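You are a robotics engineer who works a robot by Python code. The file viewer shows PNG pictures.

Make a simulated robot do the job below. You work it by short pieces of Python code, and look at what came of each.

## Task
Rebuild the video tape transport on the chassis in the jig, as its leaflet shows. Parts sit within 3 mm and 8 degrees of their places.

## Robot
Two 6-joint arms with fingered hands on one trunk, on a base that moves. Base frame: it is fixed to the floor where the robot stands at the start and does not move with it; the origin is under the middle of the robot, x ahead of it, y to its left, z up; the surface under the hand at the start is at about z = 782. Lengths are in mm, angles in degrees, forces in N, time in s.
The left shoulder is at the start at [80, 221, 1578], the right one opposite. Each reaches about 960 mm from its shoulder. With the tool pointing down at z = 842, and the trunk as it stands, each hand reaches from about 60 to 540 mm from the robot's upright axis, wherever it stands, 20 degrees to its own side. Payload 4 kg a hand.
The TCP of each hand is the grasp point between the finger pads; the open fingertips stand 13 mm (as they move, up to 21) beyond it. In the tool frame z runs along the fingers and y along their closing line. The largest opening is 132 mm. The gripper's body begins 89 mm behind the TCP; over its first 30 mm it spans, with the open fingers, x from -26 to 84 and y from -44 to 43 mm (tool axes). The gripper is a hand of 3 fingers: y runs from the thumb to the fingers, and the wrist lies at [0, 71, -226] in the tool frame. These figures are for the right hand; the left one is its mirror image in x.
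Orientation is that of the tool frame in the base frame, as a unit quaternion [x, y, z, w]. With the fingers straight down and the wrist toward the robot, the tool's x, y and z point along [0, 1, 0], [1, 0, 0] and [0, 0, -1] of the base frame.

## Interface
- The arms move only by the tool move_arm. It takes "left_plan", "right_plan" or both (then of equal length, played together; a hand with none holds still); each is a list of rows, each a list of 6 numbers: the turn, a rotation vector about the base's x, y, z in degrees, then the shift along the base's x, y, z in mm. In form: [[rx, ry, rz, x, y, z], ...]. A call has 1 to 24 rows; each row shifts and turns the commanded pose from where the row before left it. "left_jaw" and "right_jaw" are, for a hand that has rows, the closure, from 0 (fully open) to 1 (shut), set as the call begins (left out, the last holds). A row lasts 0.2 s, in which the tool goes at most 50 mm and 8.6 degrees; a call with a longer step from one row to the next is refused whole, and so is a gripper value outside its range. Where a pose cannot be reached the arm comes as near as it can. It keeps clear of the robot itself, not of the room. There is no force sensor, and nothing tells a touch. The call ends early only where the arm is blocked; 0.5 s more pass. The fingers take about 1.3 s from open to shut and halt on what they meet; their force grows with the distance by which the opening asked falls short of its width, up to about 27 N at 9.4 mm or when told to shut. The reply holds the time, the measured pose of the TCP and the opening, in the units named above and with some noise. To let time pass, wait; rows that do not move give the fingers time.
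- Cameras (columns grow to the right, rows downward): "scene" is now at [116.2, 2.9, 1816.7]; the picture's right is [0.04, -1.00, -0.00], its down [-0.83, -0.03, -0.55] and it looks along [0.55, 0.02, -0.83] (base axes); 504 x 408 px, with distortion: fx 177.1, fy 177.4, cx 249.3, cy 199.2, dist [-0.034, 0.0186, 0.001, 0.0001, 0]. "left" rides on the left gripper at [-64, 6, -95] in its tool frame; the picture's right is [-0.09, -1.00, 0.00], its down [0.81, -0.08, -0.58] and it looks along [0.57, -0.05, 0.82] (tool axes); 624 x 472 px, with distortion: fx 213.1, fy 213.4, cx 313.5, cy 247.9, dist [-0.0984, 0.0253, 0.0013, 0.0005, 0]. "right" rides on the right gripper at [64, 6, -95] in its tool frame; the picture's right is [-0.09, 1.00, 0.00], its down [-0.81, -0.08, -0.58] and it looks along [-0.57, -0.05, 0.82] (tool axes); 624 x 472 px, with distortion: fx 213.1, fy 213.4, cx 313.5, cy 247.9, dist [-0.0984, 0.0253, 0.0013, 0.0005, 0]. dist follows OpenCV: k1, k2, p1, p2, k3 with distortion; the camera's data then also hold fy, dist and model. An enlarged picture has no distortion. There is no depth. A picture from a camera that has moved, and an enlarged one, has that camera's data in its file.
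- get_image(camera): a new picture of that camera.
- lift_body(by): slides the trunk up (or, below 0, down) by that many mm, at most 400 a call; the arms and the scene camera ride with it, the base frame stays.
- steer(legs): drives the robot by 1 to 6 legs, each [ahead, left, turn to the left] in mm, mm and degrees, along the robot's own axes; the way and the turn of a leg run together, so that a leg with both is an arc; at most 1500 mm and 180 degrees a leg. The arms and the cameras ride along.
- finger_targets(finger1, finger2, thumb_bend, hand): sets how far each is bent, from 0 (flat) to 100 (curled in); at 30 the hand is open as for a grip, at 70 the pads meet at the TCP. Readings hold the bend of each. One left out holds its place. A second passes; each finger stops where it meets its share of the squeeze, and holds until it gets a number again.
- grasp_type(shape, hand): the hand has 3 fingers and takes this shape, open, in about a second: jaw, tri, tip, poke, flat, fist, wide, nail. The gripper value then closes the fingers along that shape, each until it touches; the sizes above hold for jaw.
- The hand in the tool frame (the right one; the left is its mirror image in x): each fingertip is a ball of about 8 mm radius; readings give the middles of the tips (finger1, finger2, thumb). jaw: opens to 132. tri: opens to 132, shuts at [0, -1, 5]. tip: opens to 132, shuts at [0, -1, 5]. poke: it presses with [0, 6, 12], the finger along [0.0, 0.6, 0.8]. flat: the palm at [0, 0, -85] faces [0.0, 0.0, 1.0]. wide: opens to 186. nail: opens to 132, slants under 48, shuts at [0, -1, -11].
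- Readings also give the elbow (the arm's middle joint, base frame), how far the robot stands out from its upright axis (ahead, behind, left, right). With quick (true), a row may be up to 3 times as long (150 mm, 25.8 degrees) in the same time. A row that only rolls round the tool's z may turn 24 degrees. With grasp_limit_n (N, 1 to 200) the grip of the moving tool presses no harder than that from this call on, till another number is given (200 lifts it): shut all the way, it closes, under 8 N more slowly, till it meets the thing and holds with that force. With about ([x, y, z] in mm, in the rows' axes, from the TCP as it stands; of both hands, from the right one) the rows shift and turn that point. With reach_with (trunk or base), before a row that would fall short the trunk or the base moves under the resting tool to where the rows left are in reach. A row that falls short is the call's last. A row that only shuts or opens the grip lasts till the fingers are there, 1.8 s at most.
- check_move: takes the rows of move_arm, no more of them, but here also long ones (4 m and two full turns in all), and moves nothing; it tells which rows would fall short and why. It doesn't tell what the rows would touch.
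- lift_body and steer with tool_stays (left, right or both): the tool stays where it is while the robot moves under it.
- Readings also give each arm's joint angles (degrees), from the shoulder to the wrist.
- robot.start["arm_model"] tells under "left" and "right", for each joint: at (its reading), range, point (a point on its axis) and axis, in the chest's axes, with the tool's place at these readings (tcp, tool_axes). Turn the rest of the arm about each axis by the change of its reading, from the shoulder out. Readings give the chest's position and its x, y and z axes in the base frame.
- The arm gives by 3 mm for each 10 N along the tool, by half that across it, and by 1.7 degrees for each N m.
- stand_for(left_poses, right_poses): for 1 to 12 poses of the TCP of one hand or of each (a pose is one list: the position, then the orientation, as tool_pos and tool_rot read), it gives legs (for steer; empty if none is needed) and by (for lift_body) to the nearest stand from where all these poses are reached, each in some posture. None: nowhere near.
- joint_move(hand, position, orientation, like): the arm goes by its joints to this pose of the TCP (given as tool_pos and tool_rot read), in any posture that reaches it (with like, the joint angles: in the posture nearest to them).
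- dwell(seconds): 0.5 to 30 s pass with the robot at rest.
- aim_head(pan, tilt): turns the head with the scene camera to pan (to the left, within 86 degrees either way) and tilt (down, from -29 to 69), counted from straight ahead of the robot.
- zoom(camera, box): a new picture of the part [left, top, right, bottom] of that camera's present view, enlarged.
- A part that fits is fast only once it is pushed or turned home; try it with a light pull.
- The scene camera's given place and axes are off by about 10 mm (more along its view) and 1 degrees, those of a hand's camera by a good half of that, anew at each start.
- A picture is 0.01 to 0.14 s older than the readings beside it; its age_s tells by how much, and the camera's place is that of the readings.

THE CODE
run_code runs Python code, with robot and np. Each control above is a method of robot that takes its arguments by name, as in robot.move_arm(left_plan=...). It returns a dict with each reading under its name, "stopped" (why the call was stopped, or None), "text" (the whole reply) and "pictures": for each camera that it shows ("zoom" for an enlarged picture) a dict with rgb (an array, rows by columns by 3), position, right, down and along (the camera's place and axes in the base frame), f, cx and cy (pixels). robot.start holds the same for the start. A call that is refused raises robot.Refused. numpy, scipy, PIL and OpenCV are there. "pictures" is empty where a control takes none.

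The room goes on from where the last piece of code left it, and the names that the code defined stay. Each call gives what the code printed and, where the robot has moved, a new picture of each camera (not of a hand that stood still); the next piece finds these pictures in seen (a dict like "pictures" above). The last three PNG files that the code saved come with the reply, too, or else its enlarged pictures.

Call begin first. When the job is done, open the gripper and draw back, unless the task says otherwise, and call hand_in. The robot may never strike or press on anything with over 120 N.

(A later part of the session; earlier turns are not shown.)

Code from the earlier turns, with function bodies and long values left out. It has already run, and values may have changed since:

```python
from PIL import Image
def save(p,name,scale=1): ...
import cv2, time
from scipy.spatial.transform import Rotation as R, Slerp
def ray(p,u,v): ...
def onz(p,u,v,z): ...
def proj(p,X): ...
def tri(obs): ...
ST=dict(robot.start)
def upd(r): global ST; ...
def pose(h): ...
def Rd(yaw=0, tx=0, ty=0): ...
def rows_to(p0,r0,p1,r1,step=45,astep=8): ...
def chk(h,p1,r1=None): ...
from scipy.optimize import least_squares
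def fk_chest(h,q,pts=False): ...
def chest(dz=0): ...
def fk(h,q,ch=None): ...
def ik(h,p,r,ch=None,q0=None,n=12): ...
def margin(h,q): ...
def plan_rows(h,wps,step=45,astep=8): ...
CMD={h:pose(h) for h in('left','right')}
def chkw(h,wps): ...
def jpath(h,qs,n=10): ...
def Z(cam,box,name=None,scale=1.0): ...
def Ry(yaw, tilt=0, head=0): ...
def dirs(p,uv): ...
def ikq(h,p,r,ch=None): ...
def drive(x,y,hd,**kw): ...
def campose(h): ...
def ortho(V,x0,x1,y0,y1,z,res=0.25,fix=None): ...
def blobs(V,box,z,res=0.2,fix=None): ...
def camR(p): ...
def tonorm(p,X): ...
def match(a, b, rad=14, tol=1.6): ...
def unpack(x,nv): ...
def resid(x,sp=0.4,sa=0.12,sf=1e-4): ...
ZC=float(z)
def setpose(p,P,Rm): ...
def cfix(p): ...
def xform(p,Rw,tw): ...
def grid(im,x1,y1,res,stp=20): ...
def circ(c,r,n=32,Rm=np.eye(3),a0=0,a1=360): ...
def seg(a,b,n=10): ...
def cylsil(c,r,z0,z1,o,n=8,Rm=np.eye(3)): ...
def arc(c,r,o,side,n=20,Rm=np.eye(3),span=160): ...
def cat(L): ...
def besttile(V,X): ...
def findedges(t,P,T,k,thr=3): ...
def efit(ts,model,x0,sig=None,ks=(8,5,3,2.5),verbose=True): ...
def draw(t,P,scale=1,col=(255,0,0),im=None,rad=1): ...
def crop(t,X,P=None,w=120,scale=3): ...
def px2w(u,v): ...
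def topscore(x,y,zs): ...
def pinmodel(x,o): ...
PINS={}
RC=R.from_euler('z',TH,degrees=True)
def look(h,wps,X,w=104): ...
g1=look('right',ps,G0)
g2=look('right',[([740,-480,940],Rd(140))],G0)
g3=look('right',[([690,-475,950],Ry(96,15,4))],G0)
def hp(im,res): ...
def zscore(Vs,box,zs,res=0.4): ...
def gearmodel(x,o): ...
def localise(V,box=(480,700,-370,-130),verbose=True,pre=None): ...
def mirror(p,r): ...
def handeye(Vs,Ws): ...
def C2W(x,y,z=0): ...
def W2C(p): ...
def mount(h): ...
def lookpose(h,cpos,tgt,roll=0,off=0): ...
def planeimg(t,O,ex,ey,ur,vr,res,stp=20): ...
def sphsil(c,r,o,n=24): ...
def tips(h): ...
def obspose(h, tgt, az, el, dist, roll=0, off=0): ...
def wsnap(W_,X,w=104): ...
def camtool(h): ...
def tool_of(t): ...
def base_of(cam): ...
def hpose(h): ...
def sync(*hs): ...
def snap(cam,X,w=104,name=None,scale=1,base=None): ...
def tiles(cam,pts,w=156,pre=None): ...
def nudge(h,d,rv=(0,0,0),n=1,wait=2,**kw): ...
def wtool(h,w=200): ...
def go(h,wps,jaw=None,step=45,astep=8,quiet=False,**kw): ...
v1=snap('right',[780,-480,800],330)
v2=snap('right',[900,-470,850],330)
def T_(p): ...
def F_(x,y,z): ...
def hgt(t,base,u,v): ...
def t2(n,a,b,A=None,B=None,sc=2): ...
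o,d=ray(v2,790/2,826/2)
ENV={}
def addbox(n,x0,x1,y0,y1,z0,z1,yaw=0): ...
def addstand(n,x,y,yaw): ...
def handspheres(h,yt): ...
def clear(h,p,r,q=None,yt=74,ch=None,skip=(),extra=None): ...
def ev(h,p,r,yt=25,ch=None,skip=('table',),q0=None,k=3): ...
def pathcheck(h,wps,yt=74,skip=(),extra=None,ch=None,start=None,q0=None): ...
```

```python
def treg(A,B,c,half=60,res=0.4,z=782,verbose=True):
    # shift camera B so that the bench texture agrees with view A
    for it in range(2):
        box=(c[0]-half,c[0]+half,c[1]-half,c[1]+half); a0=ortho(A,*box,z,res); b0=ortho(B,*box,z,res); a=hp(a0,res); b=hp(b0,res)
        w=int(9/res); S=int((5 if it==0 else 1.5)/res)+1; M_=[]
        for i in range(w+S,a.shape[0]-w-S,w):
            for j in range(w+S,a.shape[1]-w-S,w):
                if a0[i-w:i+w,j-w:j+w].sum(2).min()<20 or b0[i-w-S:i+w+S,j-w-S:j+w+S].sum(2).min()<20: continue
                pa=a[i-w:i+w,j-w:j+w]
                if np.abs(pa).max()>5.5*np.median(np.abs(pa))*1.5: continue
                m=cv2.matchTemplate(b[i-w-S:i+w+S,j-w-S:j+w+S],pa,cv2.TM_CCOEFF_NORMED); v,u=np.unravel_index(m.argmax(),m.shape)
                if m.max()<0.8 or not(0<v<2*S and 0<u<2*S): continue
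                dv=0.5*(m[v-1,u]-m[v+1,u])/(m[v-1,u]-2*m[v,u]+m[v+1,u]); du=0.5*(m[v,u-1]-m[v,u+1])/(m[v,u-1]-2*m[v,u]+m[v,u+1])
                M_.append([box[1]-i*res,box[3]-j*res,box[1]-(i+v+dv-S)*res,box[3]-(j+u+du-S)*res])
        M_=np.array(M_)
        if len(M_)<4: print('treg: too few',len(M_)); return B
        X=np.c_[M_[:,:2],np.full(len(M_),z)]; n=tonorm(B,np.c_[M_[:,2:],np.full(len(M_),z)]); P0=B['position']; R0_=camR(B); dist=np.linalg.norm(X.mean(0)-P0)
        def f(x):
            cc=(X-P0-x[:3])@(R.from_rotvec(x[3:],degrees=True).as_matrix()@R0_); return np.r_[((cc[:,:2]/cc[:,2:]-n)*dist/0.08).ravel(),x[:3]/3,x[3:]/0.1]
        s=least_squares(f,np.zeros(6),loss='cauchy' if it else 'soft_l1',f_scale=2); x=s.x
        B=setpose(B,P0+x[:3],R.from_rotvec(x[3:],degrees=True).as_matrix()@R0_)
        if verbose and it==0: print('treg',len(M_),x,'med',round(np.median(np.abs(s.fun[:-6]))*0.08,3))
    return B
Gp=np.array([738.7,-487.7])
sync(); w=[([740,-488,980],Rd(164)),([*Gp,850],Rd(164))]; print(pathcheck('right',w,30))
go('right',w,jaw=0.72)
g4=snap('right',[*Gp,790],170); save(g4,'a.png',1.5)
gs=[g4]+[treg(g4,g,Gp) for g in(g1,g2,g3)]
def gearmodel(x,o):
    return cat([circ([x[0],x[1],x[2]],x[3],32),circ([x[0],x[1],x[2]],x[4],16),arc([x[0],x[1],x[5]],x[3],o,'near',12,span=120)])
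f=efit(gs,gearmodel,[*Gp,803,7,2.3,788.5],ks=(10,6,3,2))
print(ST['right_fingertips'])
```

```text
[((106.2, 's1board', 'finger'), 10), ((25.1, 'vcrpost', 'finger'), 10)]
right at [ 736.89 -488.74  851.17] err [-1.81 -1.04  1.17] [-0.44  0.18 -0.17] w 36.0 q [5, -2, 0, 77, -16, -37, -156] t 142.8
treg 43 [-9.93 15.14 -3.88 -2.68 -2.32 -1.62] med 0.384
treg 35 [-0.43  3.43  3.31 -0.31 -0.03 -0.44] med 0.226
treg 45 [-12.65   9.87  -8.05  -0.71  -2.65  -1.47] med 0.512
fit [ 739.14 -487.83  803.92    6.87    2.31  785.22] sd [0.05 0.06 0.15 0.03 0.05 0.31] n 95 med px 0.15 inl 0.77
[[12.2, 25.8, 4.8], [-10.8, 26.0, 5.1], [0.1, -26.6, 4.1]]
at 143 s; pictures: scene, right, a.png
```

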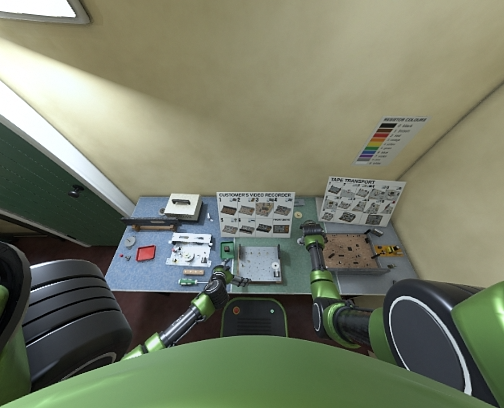

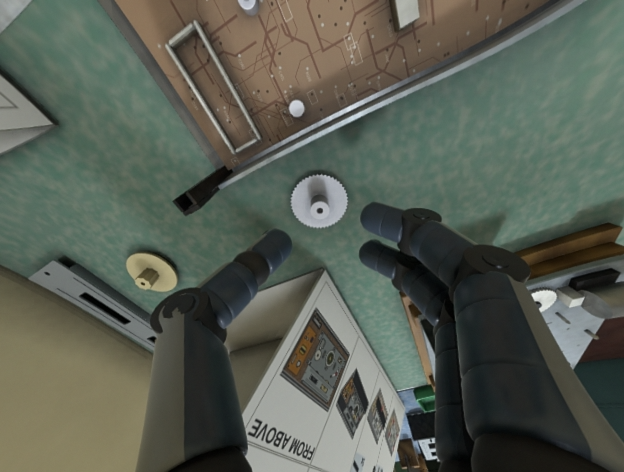

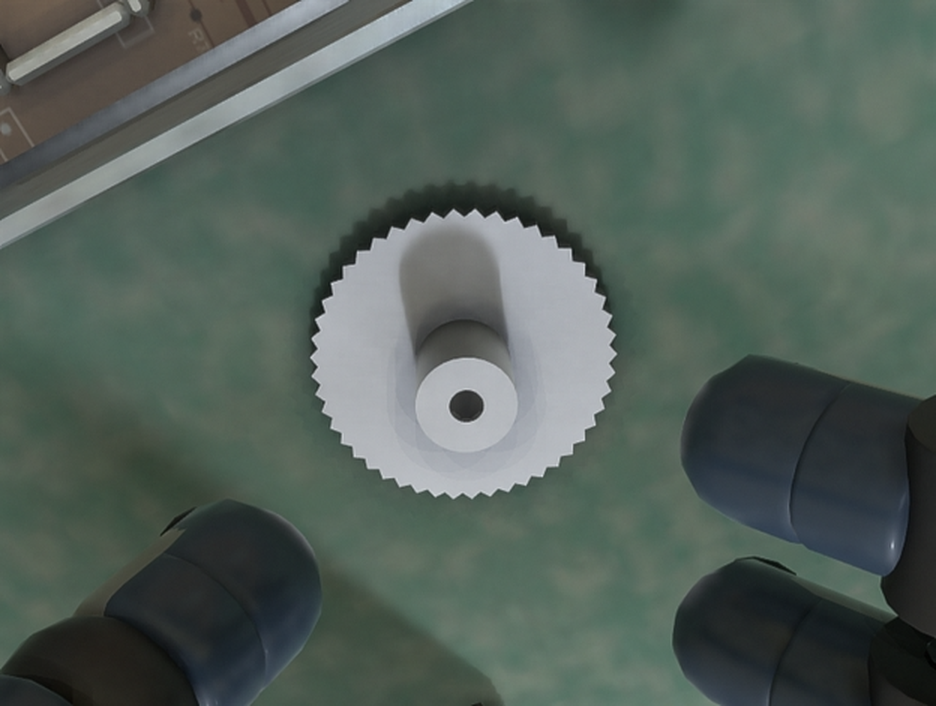

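```python
box=(Gp[0]-60,Gp[0]+60,Gp[1]-60,Gp[1]+60)
I=[ortho(g,*box,782,0.3) for g in(g4,g1,g2,g3)]
Image.fromarray(np.vstack([np.hstack(I),np.hstack([np.repeat(np.clip(128+hp(i,0.3)*15,0,255).astype(np.uint8)[...,None],3,2) for i in I])])).save('a.png')
efit([g4],gearmodel,[*Gp,803,7,2.3,788.5],sig=[9,9,.01,9,9,9],ks=(12,6,3,2))
```

```text
fit [ 739.27 -487.42  803.      6.91    2.3   788.72] sd [0.04 0.04 0.01 0.04 0.05 0.28] n 58 med px 0.04 inl 1.00
at 143 s; pictures: a.png
```

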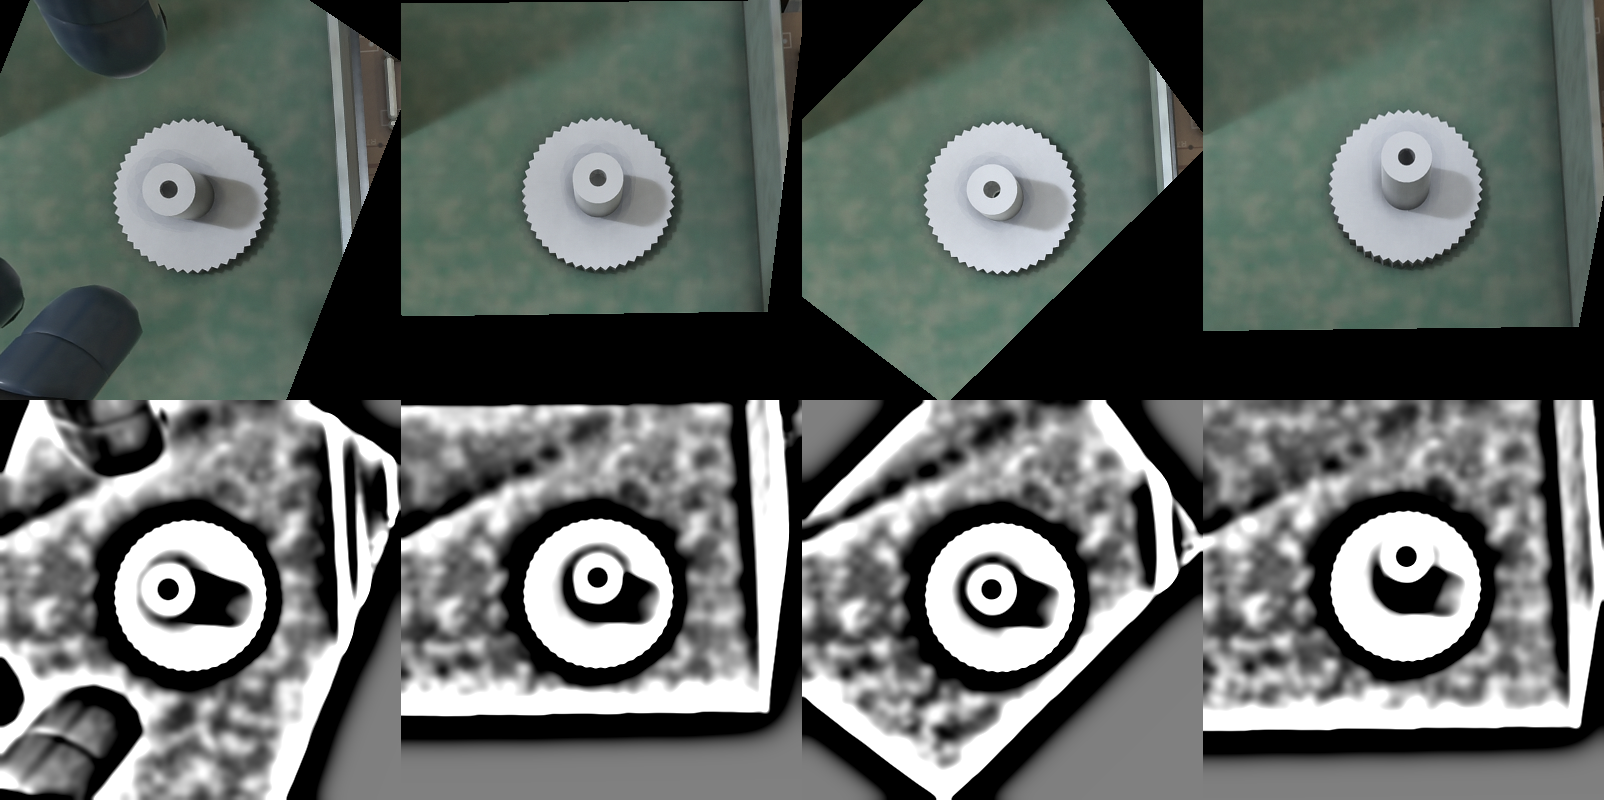

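```python
f=efit([g4],gearmodel,[739.3,-487,801.3,7,2.35,787],sig=[9,9,9,.001,9,9],ks=(12,6,3,2))
def settle(h,p,r=None,tol=0.6,n=2):
    for i in range(n):
        cp,cr=hpose(h); d=np.array(p)-cp; rv=(r*cr.inv()).as_rotvec(degrees=True) if r is not None else np.zeros(3)
        if np.linalg.norm(d)<tol and np.linalg.norm(rv)<0.3: break
        nudge(h,d,rv)
    sync(h)
rg=Rd(164); pg=np.r_[f[:2],802.5]-3*rg.apply([0,1,0])
sync(); go('right',[(pg+[0,0,18],rg)],step=15)
g5=snap('right',[*f[:2],795],150); f5=efit([g5],gearmodel,f,sig=[9,9,9,.001,9,9],ks=(16,8,3,2))
p,q=tool_of(g5); print('hub in tool',q.inv().apply(f5[:3]-p))
Image.fromarray(draw(g5,gearmodel(f5,g5['position'])[0],1.5)).save('a.png')
```

```text
fit [ 739.53 -486.58  801.08    7.      2.34  786.61] sd [0.11 0.34 0.77 0.   0.06 0.99] n 58 med px 0.04 inl 1.00
right at [ 740.46 -488.02  818.89] err [-1.95 -0.61 -1.61] [ 0.12 -0.15  0.28] w 35.9 q [6, 1, 0, 68, -18, -30, -154] t 143.8
fit [ 738.29 -487.49  801.23    7.      2.36  786.76] sd [0.06 0.25 0.44 0.   0.04 0.6 ] n 55 med px 0.06 inl 1.00
hub in tool [ 0.13  2.27 17.65]
at 144 s; pictures: scene, right, a.png
```

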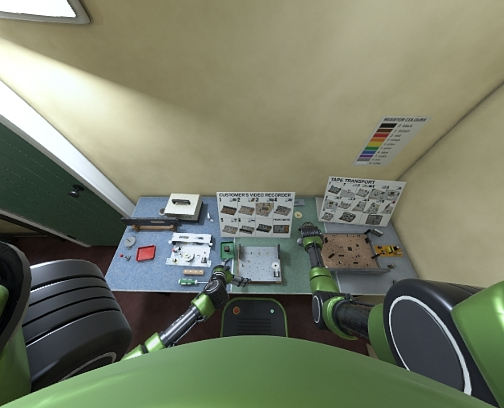

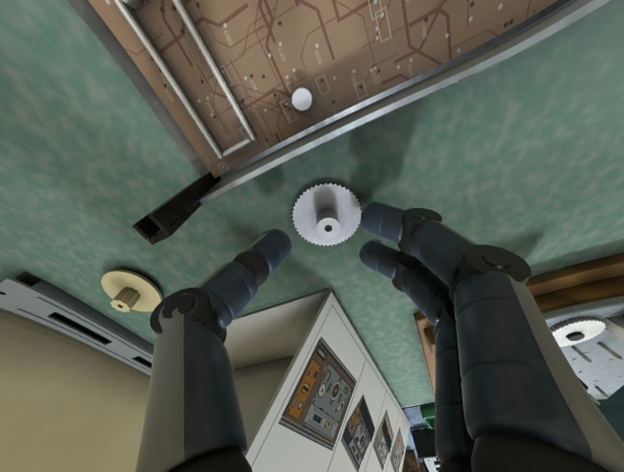

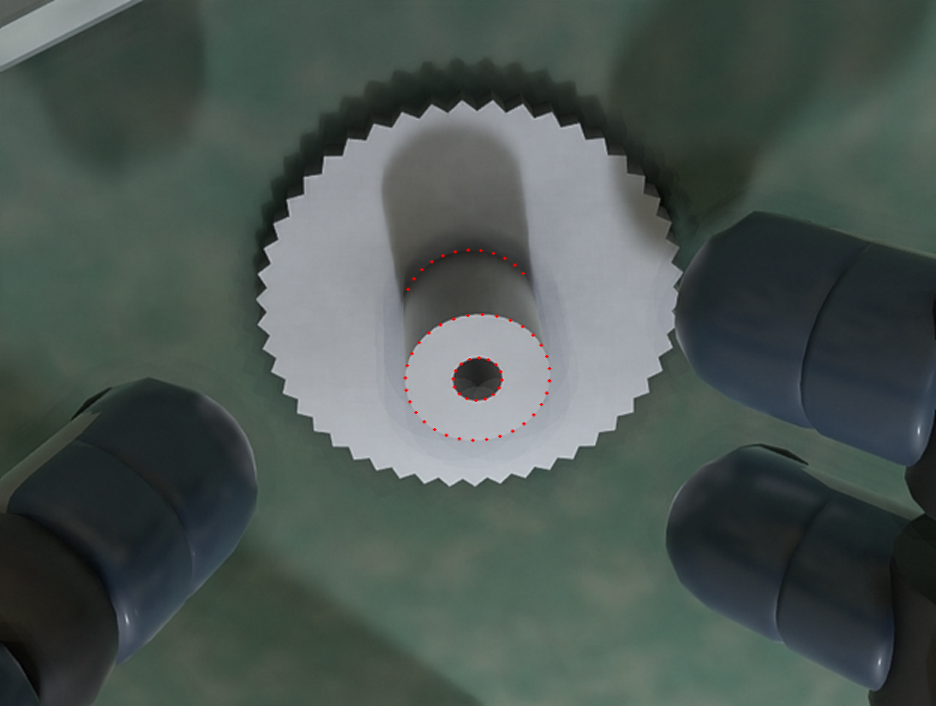

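```python
d=q.apply(q.inv().apply(f5[:3]-p)-[0,2.8,1.4]); nudge('right',d,n=3)
g6=snap('right',[*f5[:2],795],170); f6=efit([g6],gearmodel,f5,sig=[9,9,9,.001,9,9],ks=(16,8,3,2)); p,q=tool_of(g6); print('hub in tool',q.inv().apply(f6[:3]-p))
upd(robot.move_arm(right_plan=[[0]*6],right_jaw=1.0,grasp_limit_n=14)); print(ST['right_gripper_width'],ST['right_fingertips'],ST['right_bend'])
g7=snap('right',[*f5[:2],795],170); save(g7,'a.png',1.5)
nudge('right',np.array([0,0,24.]),n=3); print(ST['right_gripper_width'],ST['right_fingertips'])
g8=snap('right',hpose('right')[0]-[0,0,7],170); save(g8,'b.png',1.5)
```

```text
fit [ 740.56 -488.53  801.55    7.      2.36  787.03] sd [0.06 0.26 0.4  0.   0.04 0.55] n 56 med px 0.06 inl 0.98
hub in tool [1.77 3.28 1.49]
3.6 [[11.9, 11.5, 5.6], [-12.1, 7.6, 4.3], [0.1, -7.5, 3.0]] [68.0, 71.0, 69.0]
2.1 [[11.9, 11.5, 5.6], [-12.0, 4.9, 3.5], [0.2, -7.4, 2.9]]
at 148 s; pictures: scene, right, a.png, b.png
```

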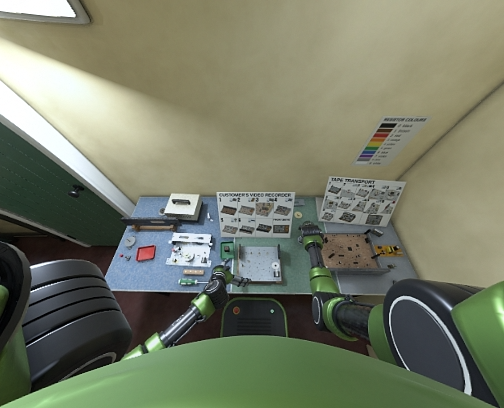

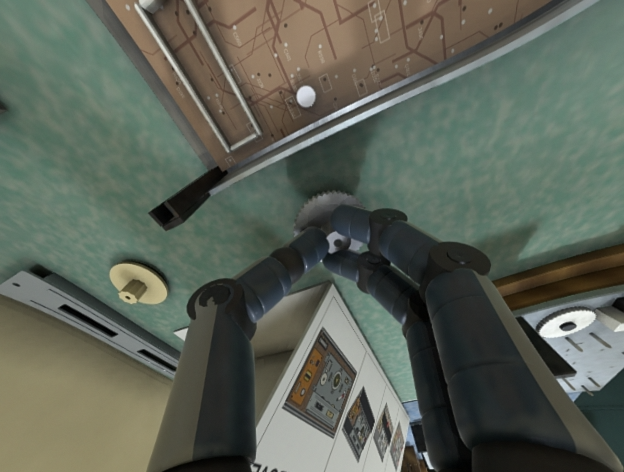

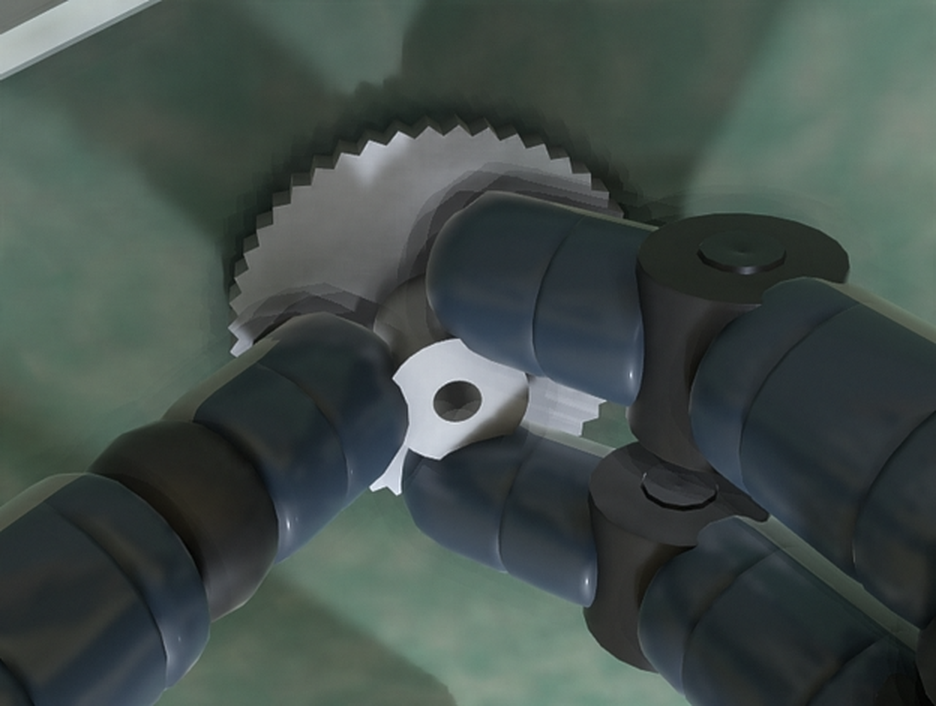

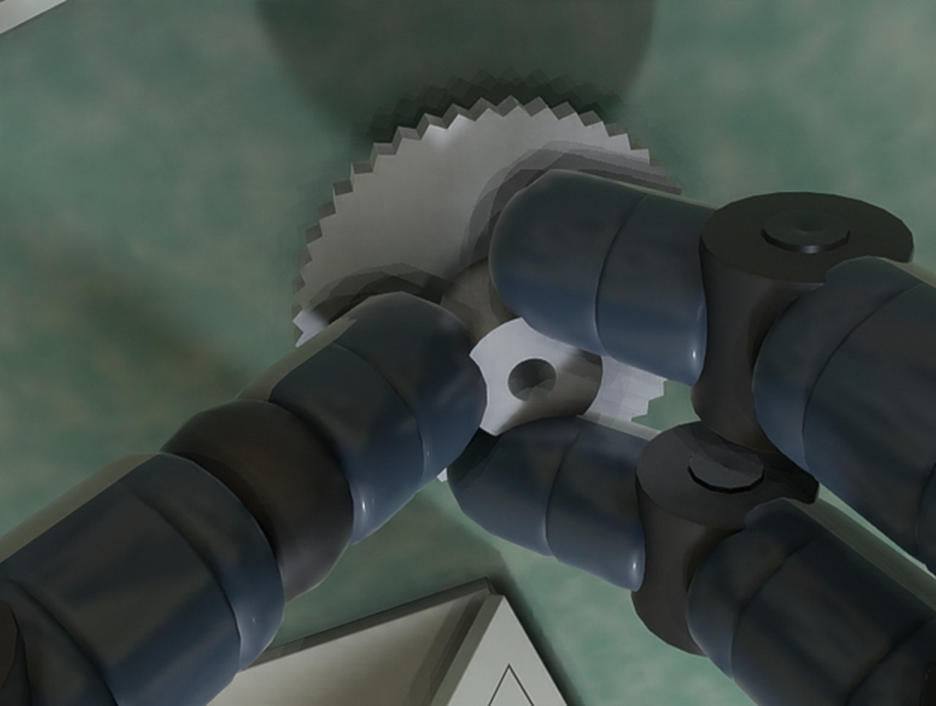

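```python
nudge('right',np.array([0,0,-23.5]),n=4); print(ST['right_gripper_width'],ST['right_fingertips'])
upd(robot.move_arm(right_plan=[[0]*6],right_jaw=0.8)); print(ST['right_gripper_width'],ST['right_fingertips'])
g6=snap('right',hpose('right')[0]-[0,0,7],170); p,q=tool_of(g6)
f6=efit([g6],gearmodel,[*(p+q.apply([1,5,0]))[:2],801.2,7,2.35,786.8],sig=[9,9,9,.001,9,9],ks=(20,12,6,3,2)); print('hub in tool',q.inv().apply(f6[:3]-p))
Image.fromarray(draw(g6,gearmodel(f6,g6['position'])[0],1.5)).save('a.png')
```

```text
2.3 [[11.9, 11.5, 5.6], [-12.0, 4.9, 3.5], [0.2, -7.4, 2.9]]
29.7 [[12.6, 24.2, 5.3], [-11.9, 27.1, 5.6], [0.3, -22.0, 3.7]]
fit [ 734.36 -504.38  829.03    7.     -0.    794.7 ] sd [0.13 0.61 0.82 0.   0.05 1.75] n 27 med px 0.49 inl 0.78
hub in tool [ 19.82   3.35 -27.25]
at 152 s; pictures: scene, right, a.png
```

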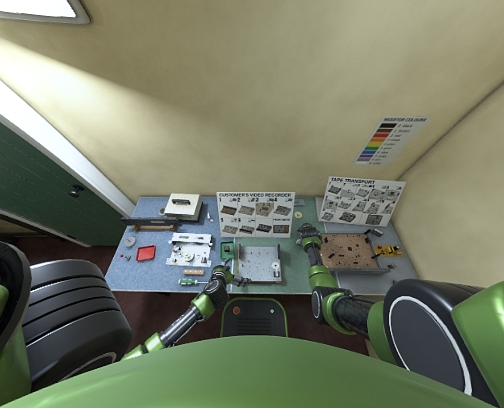

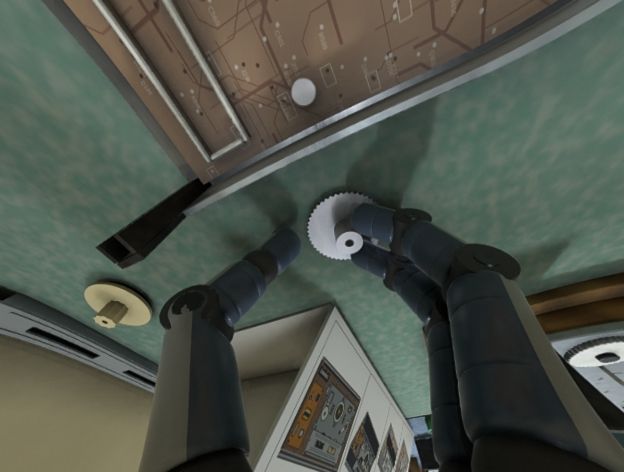

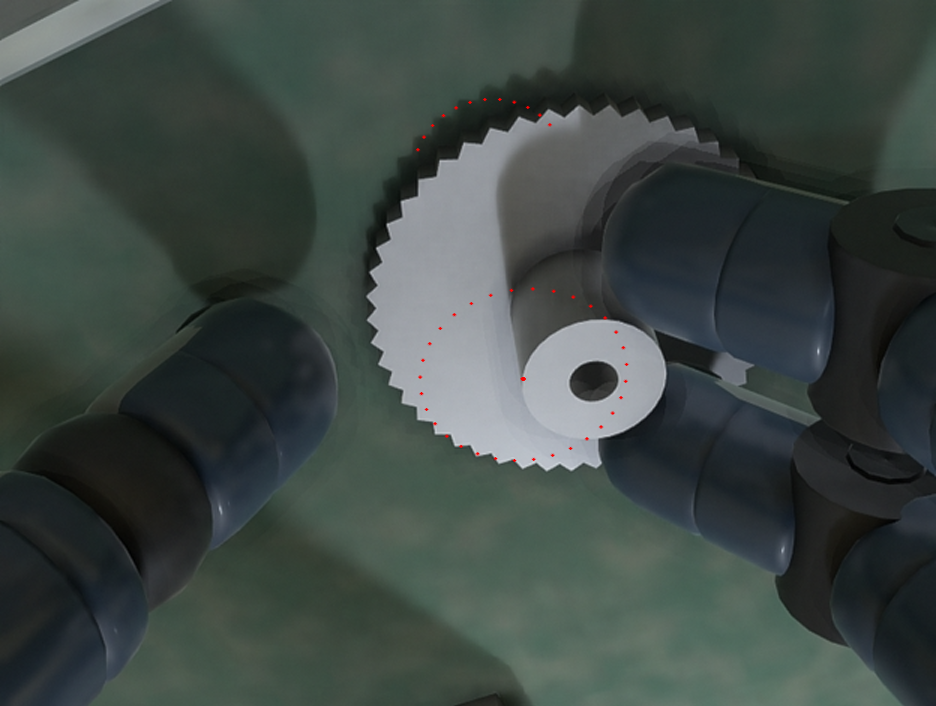

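```python
upd(robot.move_arm(right_plan=[[0]*6],right_jaw=0.7)); nudge('right',np.array([0,0,16.]),n=3)
g6=snap('right',hpose('right')[0]-[0,0,22],170); p,q=tool_of(g6)
def findcirc(t,c0,r,rng=14,stp=0.5,extra=()):
    if 'sm' not in t: t['sm']=cv2.GaussianBlur(t['rgb'].astype(np.float32),(0,0),0.8)
    g=np.sqrt(cv2.Sobel(t['sm'],cv2.CV_32F,1,0)**2+cv2.Sobel(t['sm'],cv2.CV_32F,0,1)**2).mean(2); g=cv2.GaussianBlur(np.sqrt(g),(0,0),1.5)
    P=np.vstack([circ([0,0,0],rr,32)[0] for rr in (r,)+tuple(extra)]); o=np.arange(-rng,rng+.01,stp); xx,yy=np.meshgrid(o,o); Cs=np.array(c0)+np.c_[xx.ravel(),yy.ravel(),0*xx.ravel()]
    m=proj(t,(Cs[:,None]+P[None]).reshape(-1,3)).reshape(len(Cs),len(P),2).astype(np.float32)
    return Cs[cv2.remap(g,m[...,0],m[...,1],1).mean(1).argmax()]
c=findcirc(g6,[*p[:2],801.2],7,20,extra=(2.35,))
f6=efit([g6],gearmodel,[*c,7,2.35,786.8],sig=[9,9,2,.001,9,9],ks=(6,3,2)); print('hub in tool',q.inv().apply(f6[:3]-p))
Image.fromarray(draw(g6,gearmodel(f6,g6['position'])[0],1.5)).save('a.png')
```

```text
fit [ 731.16 -483.82  801.54    7.      2.35  787.07] sd [0.05 0.31 0.52 0.   0.05 0.68] n 53 med px 0.07 inl 1.00
hub in tool [-1.17 11.33 17.47]
at 154 s; pictures: scene, right, a.png
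```

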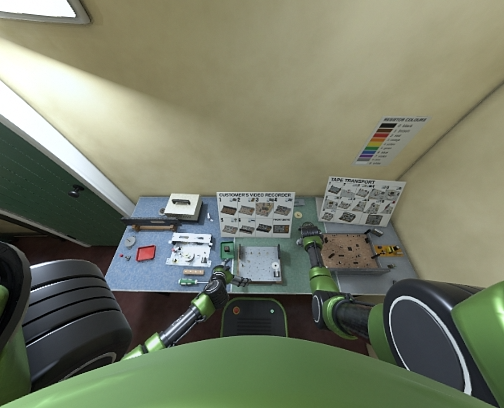

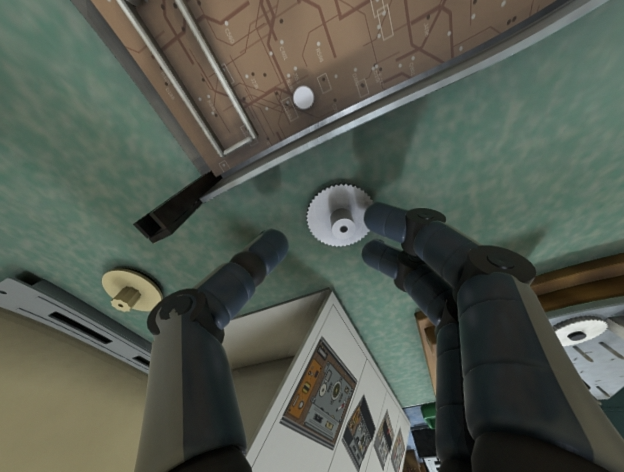

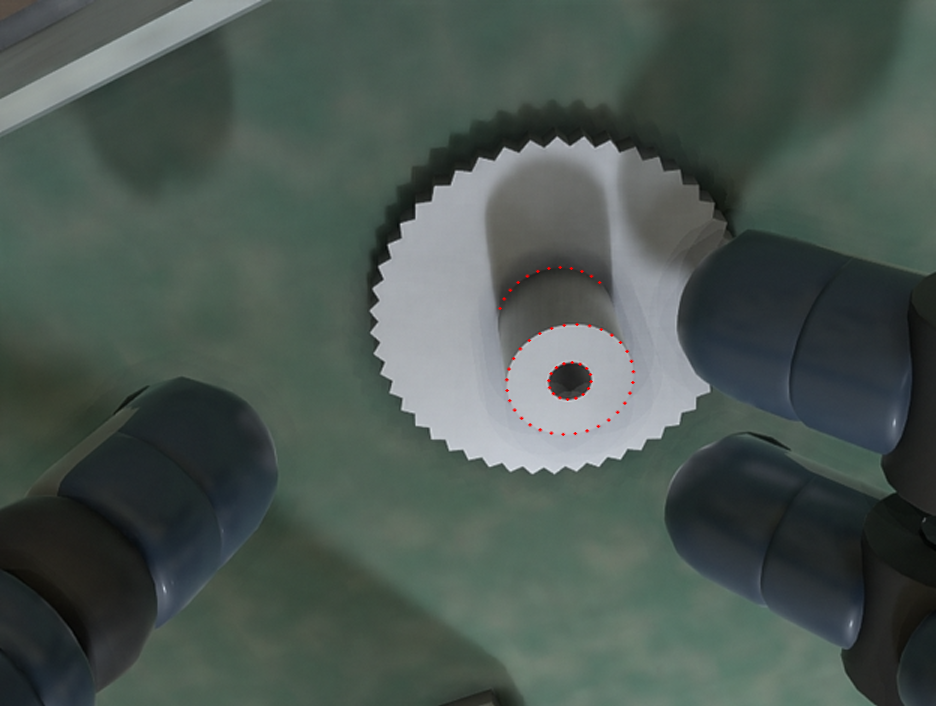

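```python
def jaw(h,w,**kw):
    r=upd(robot.move_arm(**{h+'_plan':[[0]*6],h+'_jaw':float(np.clip(1-w/132,0,1))},**kw)); print('ask',w,'w',ST[h+'_gripper_width'],ST[h+'_fingertips']); return r
d=q.apply(q.inv().apply(f6[:3]-p)-[0,2.8,1.6]); nudge('right',np.r_[d[:2],0]); nudge('right',np.r_[0,0,d[2]],n=3)
jaw('right',22)
g6=snap('right',hpose('right')[0]-[0,0,7],170); p,q=tool_of(g6); c=findcirc(g6,[*p[:2],p[2]-1.6],7,8,extra=(2.35,))
f6=efit([g6],gearmodel,[*c,7,2.35,c[2]-14.4],sig=[9,9,2,.001,9,9],ks=(6,3,2)); print('hub in tool',q.inv().apply(f6[:3]-p))
jaw('right',12,grasp_limit_n=10); jaw('right',8); jaw('right',4.5)
g7=snap('right',hpose('right')[0]-[0,0,7],170); save(g7,'a.png',1.5)
```

```text
ask 22 w 22.1 [[11.9, 19.0, 5.3], [-12.0, 18.5, 5.7], [-0.1, -20.3, 4.5]]
fit [ 732.64 -483.98  801.96    7.      2.35  787.53] sd [0.06 0.26 0.39 0.   0.04 0.53] n 56 med px 0.06 inl 1.00
hub in tool [1.23 3.06 1.07]
ask 12 w 11.6 [[12.0, 13.1, 5.3], [-12.4, 12.7, 5.2], [0.5, -14.0, 3.0]]
ask 8 w 7.5 [[12.0, 12.3, 5.4], [-11.5, 12.3, 4.5], [0.5, -12.8, 4.4]]
ask 4.5 w 6.7 [[11.3, 10.1, 4.5], [-12.1, 10.5, 5.7], [0.2, -10.1, 3.5]]
at 160 s; pictures: scene, right, a.png
```

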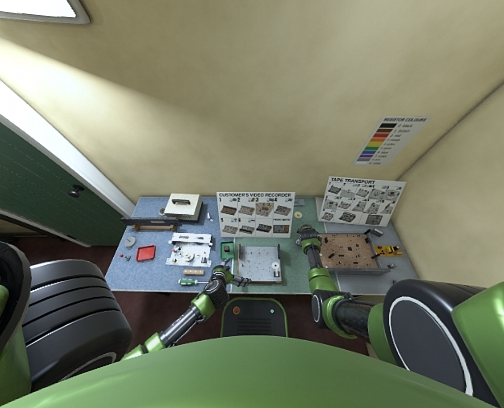

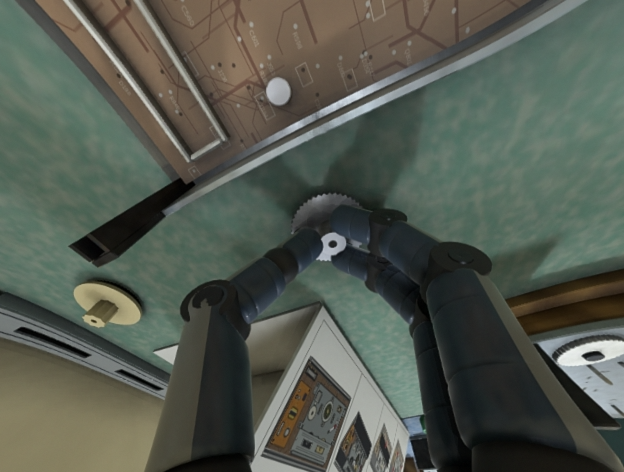

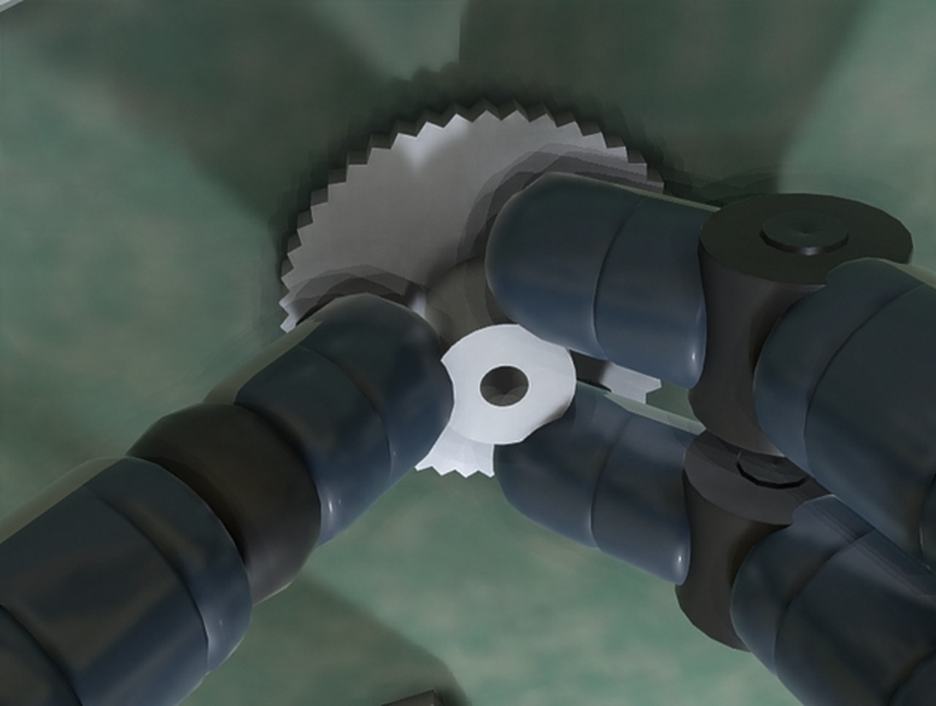

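```python
def polar(t,c,r0,r1,na=1440,dr=0.05):
    a=np.linspace(0,2*np.pi,na,endpoint=False); rr=np.arange(r0,r1,dr); A_,R_=np.meshgrid(a,rr)
    P=np.array(c)+np.stack([R_*np.cos(A_),R_*np.sin(A_),0*R_],-1).reshape(-1,3); m=proj(t,P).reshape(A_.shape+(2,)).astype(np.float32)
    return cv2.remap(t['rgb'],m[...,0],m[...,1],1),rr
im,rr=polar(g5,[f5[0],f5[1],f5[5]],18,25); g=im.mean(2); e=rr[np.argmin(np.diff(cv2.GaussianBlur(g,(0,0),1.5),axis=0),0)]
F=np.fft.rfft(np.clip(e,20,23.5)-e.mean()); print('teeth',np.abs(F[10:100]).argmax()+10,np.percentile(e,[8,50,92]))
nudge('right',np.array([0,0,30.]),n=3); print(ST['right_fingertips'])
sync('right'); PI=PINS['idler'][:3]; rp=Rd(110)
w=[([732,-484,930],None),([650,-330,930],Rd(125)),(PI+[0,0,19+1.2+14]-rp.apply([0,3,0]),rp)]
print(pathcheck('right',w,12,extra=[[0,3,12,24]]))
go('right',w,step=30)
Wr=wtool('right',180); Wl=wtool('left',130)
p,q=Wr['wtcp']; tr=wsnap(Wr,p-[0,0,10],170); tl=wsnap(Wl,p-[0,0,20],104); save(tr,'a.png',1.5); save(tl,'b.png',1.5); print(p,Wr['n'],Wl['n'])
```

```text
teeth 48 [21.6 22.  22.5]
[[11.3, 10.1, 4.5], [-12.1, 10.5, 5.7], [0.4, -10.4, 4.0]]
[((28.5, 'vcr', 'load'), 12), ((24.7, 'pegR', 'load'), 20), ((19.3, 'jig', 'load'), 21)]
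right at [ 640.63 -247.38  870.44] err [ 0.05 -1.23 -0.48] [ 0.17  0.01 -0.19] w 5.1 q [-40, 6, 0, 71, -36, -94, -63] t 164.9
[ 641.43 -246.73  869.95] 21 33
at 165 s; pictures: scene, right, a.png, b.png
```

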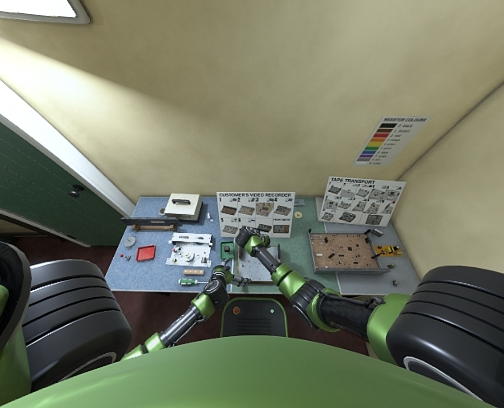

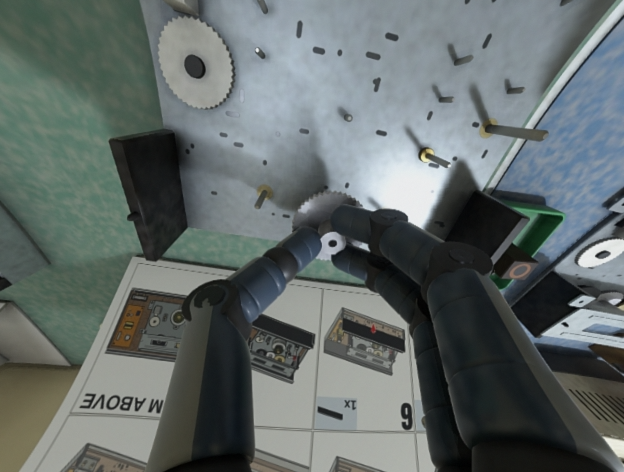

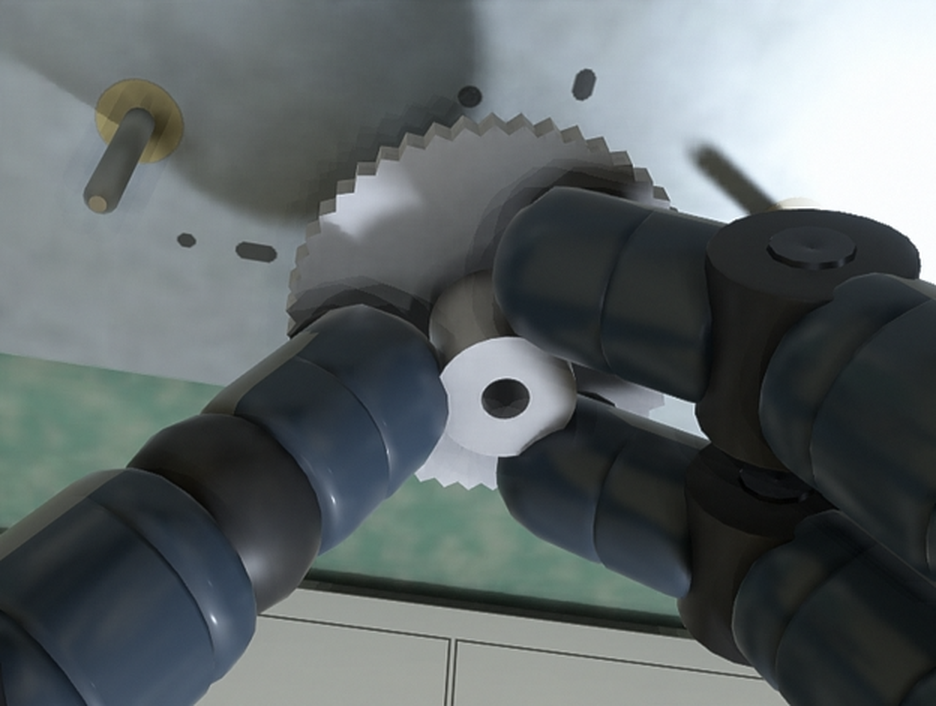

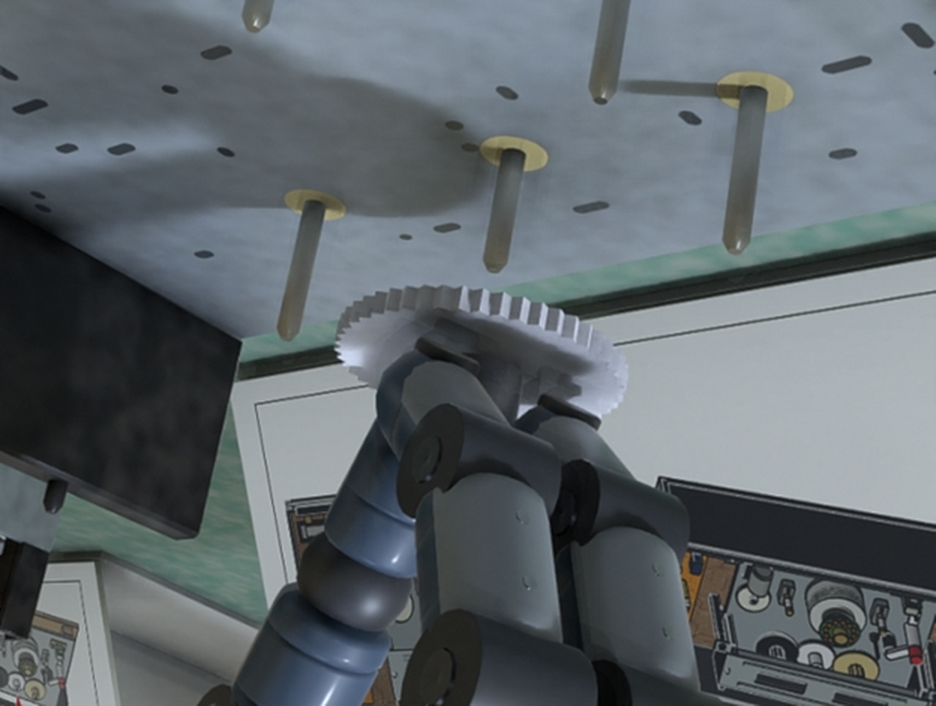

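```python
def occl(h,wtcp,yt,o,P,marg=1.0):
    L=handspheres(h,yt)[:36]; C_=wtcp[0]+wtcp[1].apply(L[:,:3]); d=P-o; D_=np.linalg.norm(d,axis=1); d=d/D_[:,None]
    s=d@(C_-o).T; perp=np.sqrt(np.maximum(((C_-o)**2).sum(1)[None]-s**2,0))
    return ((perp<L[:,3][None]+marg)&(s<D_[:,None]+6)).any(1)
def pfit(ts,local,x0,sig=None,ks=(8,5,3,2),hid=None,verbose=True,thr=3):
    # x = [x,y,z,rx,ry,yaw,shape...]; local(shape,o_local) -> P,T
    x0=np.array(x0,float); x=x0.copy(); sig=np.full(len(x),50.) if sig is None else np.array(sig,float)
    def RM(x): return (R.from_rotvec([x[3],x[4],0],degrees=True)*R.from_euler('z',x[5],degrees=True)).as_matrix()
    for k in ks:
        E=[];OL=[]
        for t in ts:
            Rm=RM(x); ol=Rm.T@(t['position']-x[:3]); P,T=local(x[6:],ol); P=P@Rm.T+x[:3]; T=T@Rm.T
            e=list(findedges(t,P,T,k,thr))
            if hid is not None: e[2]=e[2]&~hid(t['position'],P)
            E.append(e); OL.append(ol)
        def f(x):
            Rm=RM(x); return np.concatenate([((proj(t,local(x[6:],ol)[0]@Rm.T+x[:3])-e[0])*e[1]).sum(1)[e[2]] for t,e,ol in zip(ts,E,OL)]+[(x-x0)/sig])
        s=least_squares(f,x,loss='cauchy',f_scale=max(0.6,k/4)); x=s.x
    rs=s.fun[:-len(x)]; sd=np.sqrt(np.diag(np.linalg.pinv(s.jac.T@s.jac)))
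    if verbose: print('pose',x,'sd',sd[:6],'n',[int(e[2].sum()) for e in E],'med px %.2f'%np.median(np.abs(rs)),'inl %.2f'%(np.abs(rs)<1).mean())
    global LASTFIT; Rm=RM(x); LASTFIT=[(t,local(x[6:],ol)[0]@Rm.T+x[:3],e[2]) for t,ol,e in zip(ts,OL,E)]
    return x
def showfit(name='a.png',scale=1.4):
    ims=[]
    for t,P,ok in LASTFIT:
        im=draw(t,P[ok],scale); ims.append(draw(t,P[~ok],scale,(0,200,255),im,0.7))
    Hh=max(i.shape[0] for i in ims); ims=[np.pad(i,((0,Hh-i.shape[0]),(0,0),(0,0))) for i in ims]
    if len(ims)>2:
        if len(ims)%2: ims.append(ims[0]*0)
        Image.fromarray(np.vstack([np.hstack(ims[i:i+2]) for i in range(0,len(ims),2)])).save(name)
    else: Image.fromarray(np.hstack(ims)).save(name)
def zig(N,r0,r1,z,o=None):
    a=np.arange(2*N+1)*np.pi/N; rr=np.where(np.arange(2*N+1)%2==0,r1,r0); V=np.c_[rr*np.cos(a),rr*np.sin(a),np.full(2*N+1,z)]
    P=(V[1:]+V[:-1])/2; T=V[1:]-V[:-1]; T/=np.linalg.norm(T,axis=1,keepdims=True)
    if o is not None:
        am=(a[1:]+a[:-1])/2; m=np.cos(am-np.arctan2(o[1],o[0]))>0.55; P,T=P[m],T[m]
    return P,T
def gear_local(s,o):
    return cat([circ([0,0,19.2],7,32),circ([0,0,19.2],2.35,16),zig(48,s[0],s[1],4.8),zig(48,s[0],s[1],s[2],o)])
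def bestphase(ts,local,x0,period,sig,hid=None,n=4,ks=(4,3,2)):
    best=None
    for ph in np.arange(n)*period/n:
        x=np.array(x0,float); x[5]+=ph; x=pfit(ts,local,x,sig,ks,hid,False)
        sc_=sum((np.abs(((proj(t,P)-e[0])*e[1]).sum(1))<0.7)[ok&e[2]].sum() for t,P,ok in LASTFIT for e in [findedges(t,P,local(x[6:],(R.from_rotvec([x[3],x[4],0],degrees=True)*R.from_euler('z',x[5],degrees=True)).inv().apply(t['position']-x[:3]))[1]@R.from_euler('z',x[5],degrees=True).as_matrix().T,2)])
        if best is None or sc_>best[0]: best=(sc_,x)
    return best[1]
x=bestphase([g6],gear_local,[f6[0],f6[1],f6[2]-19.2,0,0,0,21.4,22.7,0],7.5,[.01,.01,.01,.01,.01,50,9,9,9]); print(x)
GS=x[6:]
hid=lambda o,P:occl('right',Wr['wtcp'],10.5,o,P,0)
c=onz(tr,505/1.5,398/1.5,p[2]-1.1)
x=bestphase([tr,tl],gear_local,[*(c-[0,0,19.2]),0,0,0,*GS],7.5,[3,3,3,3,3,50,.01,.01,.01],hid,ks=(6,4,3,2))
x=pfit([tr,tl],gear_local,x,[9,9,9,9,9,50,.01,.01,.01],(3,2,2),hid); showfit()
print('offset from pin',x[:3]-PI,'in tool',q.inv().apply(x[:3]-p))
```

```text
Traceback (most recent call last):
  File "code62", line 48, in <module>
    x=bestphase([g6],gear_local,[f6[0],f6[1],f6[2]-19.2,0,0,0,21.4,22.7,0],7.5,[.01,.01,.01,.01,.01,50,9,9,9]); print(x)
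  File "code62", line 45, in bestphase
    sc_=sum((np.abs(((proj(t,P)-e[0])*e[1]).sum(1))<0.7)[ok&e[2]].sum() for t,P,ok in LASTFIT for e in [findedges(t,P,local(x[6:],(R.from_rotvec([x[3],x[4],0],degrees=True)*R.from_euler('z',x[5],degrees=True)).inv().apply(t['position']-x[:3]))[1]@R.from_euler('z',x[5],degrees=True).as_matrix().T,2)])
  File "code62", line 45, in <genexpr>
    sc_=sum((np.abs(((proj(t,P)-e[0])*e[1]).sum(1))<0.7)[ok&e[2]].sum() for t,P,ok in LASTFIT for e in [findedges(t,P,local(x[6:],(R.from_rotvec([x[3],x[4],0],degrees=True)*R.from_euler('z',x[5],degrees=True)).inv().apply(t['position']-x[:3]))[1]@R.from_euler('z',x[5],degrees=True).as_matrix().T,2)])
                                                                                                        ~~~~~~~~~^^^^^^^^^^^^^^^^^^^^^^^^^^^^^^^^^^^^^^^^^^^^^^^^^^^^^^^^^^^^^^^^^^^^^^^^^^^^^^^^^^^^^^^^^^^^^^^^^^^^^^^^^^^^^^^^^^^^^^^^^^^^^^^^^^^^^^^^^^^^^^^^^^^^^^^^^^^^^^^^^^^^^^^^^^^^^^^^^^^^^^^^^^
  File "code34", line 22, in findedges
    uv=proj(t,P); tg=proj(t,P+0.05*T)-uv; tg/=np.linalg.norm(tg,axis=1,keepdims=True)+1e-12; nr=np.stack([-tg[:,1],tg[:,0]],1)
                            ~^~~~~~~
ValueError: operands could not be broadcast together with shapes (175,3) (174,3)
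at 165 s; pictures: none, as the robot has not moved
```

```python
def RMx(x): return (R.from_rotvec([x[3],x[4],0],degrees=True)*R.from_euler('z',x[5],degrees=True))
def fitscore(ts,local,x,hid=None):
    Rm=RMx(x).as_matrix(); sc_=0
    for t in ts:
        P,T=local(x[6:],Rm.T@(t['position']-x[:3])); P=P@Rm.T+x[:3]; T=T@Rm.T; e=findedges(t,P,T,2)
        ok=e[2] if hid is None else e[2]&~hid(t['position'],P)
        sc_+=np.exp(-(((proj(t,P)-e[0])*e[1]).sum(1)[ok]/0.6)**2).sum()
    return sc_
def bestphase(ts,local,x0,period,sig,hid=None,n=4,ks=(4,3,2)):
    best=None
    for ph in np.arange(n)*period/n:
        x=np.array(x0,float); x[5]+=ph; x=pfit(ts,local,x,sig,ks,hid,False); sc_=fitscore(ts,local,x,hid)
        if best is None or sc_>best[0]: best=(sc_,x)
    return best[1]
x=bestphase([g6],gear_local,[f6[0],f6[1],f6[2]-19.2,0,0,0,21.4,22.7,0],7.5,[.01,.01,.01,.01,.01,50,9,9,9]); print(x)
GS=x[6:]
hid=lambda o,P:occl('right',Wr['wtcp'],10.5,o,P,0)
c=onz(tr,505/1.5,398/1.5,p[2]-1.1)
x=bestphase([tr,tl],gear_local,[*(c-[0,0,19.2]),0,0,0,*GS],7.5,[3,3,3,3,3,50,.01,.01,.01],hid,ks=(6,4,3,2))
x=pfit([tr,tl],gear_local,x,[9,9,9,9,9,50,.01,.01,.01],(3,2,2),hid); showfit()
print('offset from pin',x[:3]-PI,'in tool',q.inv().apply(x[:3]-p))
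```

```text
[ 732.64 -483.98  782.76    0.     -0.      5.53   21.37   22.68    2.99]
pose [ 639.98 -243.62  849.89    0.     -0.56    1.85   21.37   22.68    2.99] sd [0.07 0.06 0.1  0.23 0.19 0.14] n [87, 48] med px 0.27 inl 0.78
offset from pin [ 0.43 -0.29 13.17] in tool [ 0.33  3.36 20.07]
at 165 s; pictures: a.png
```

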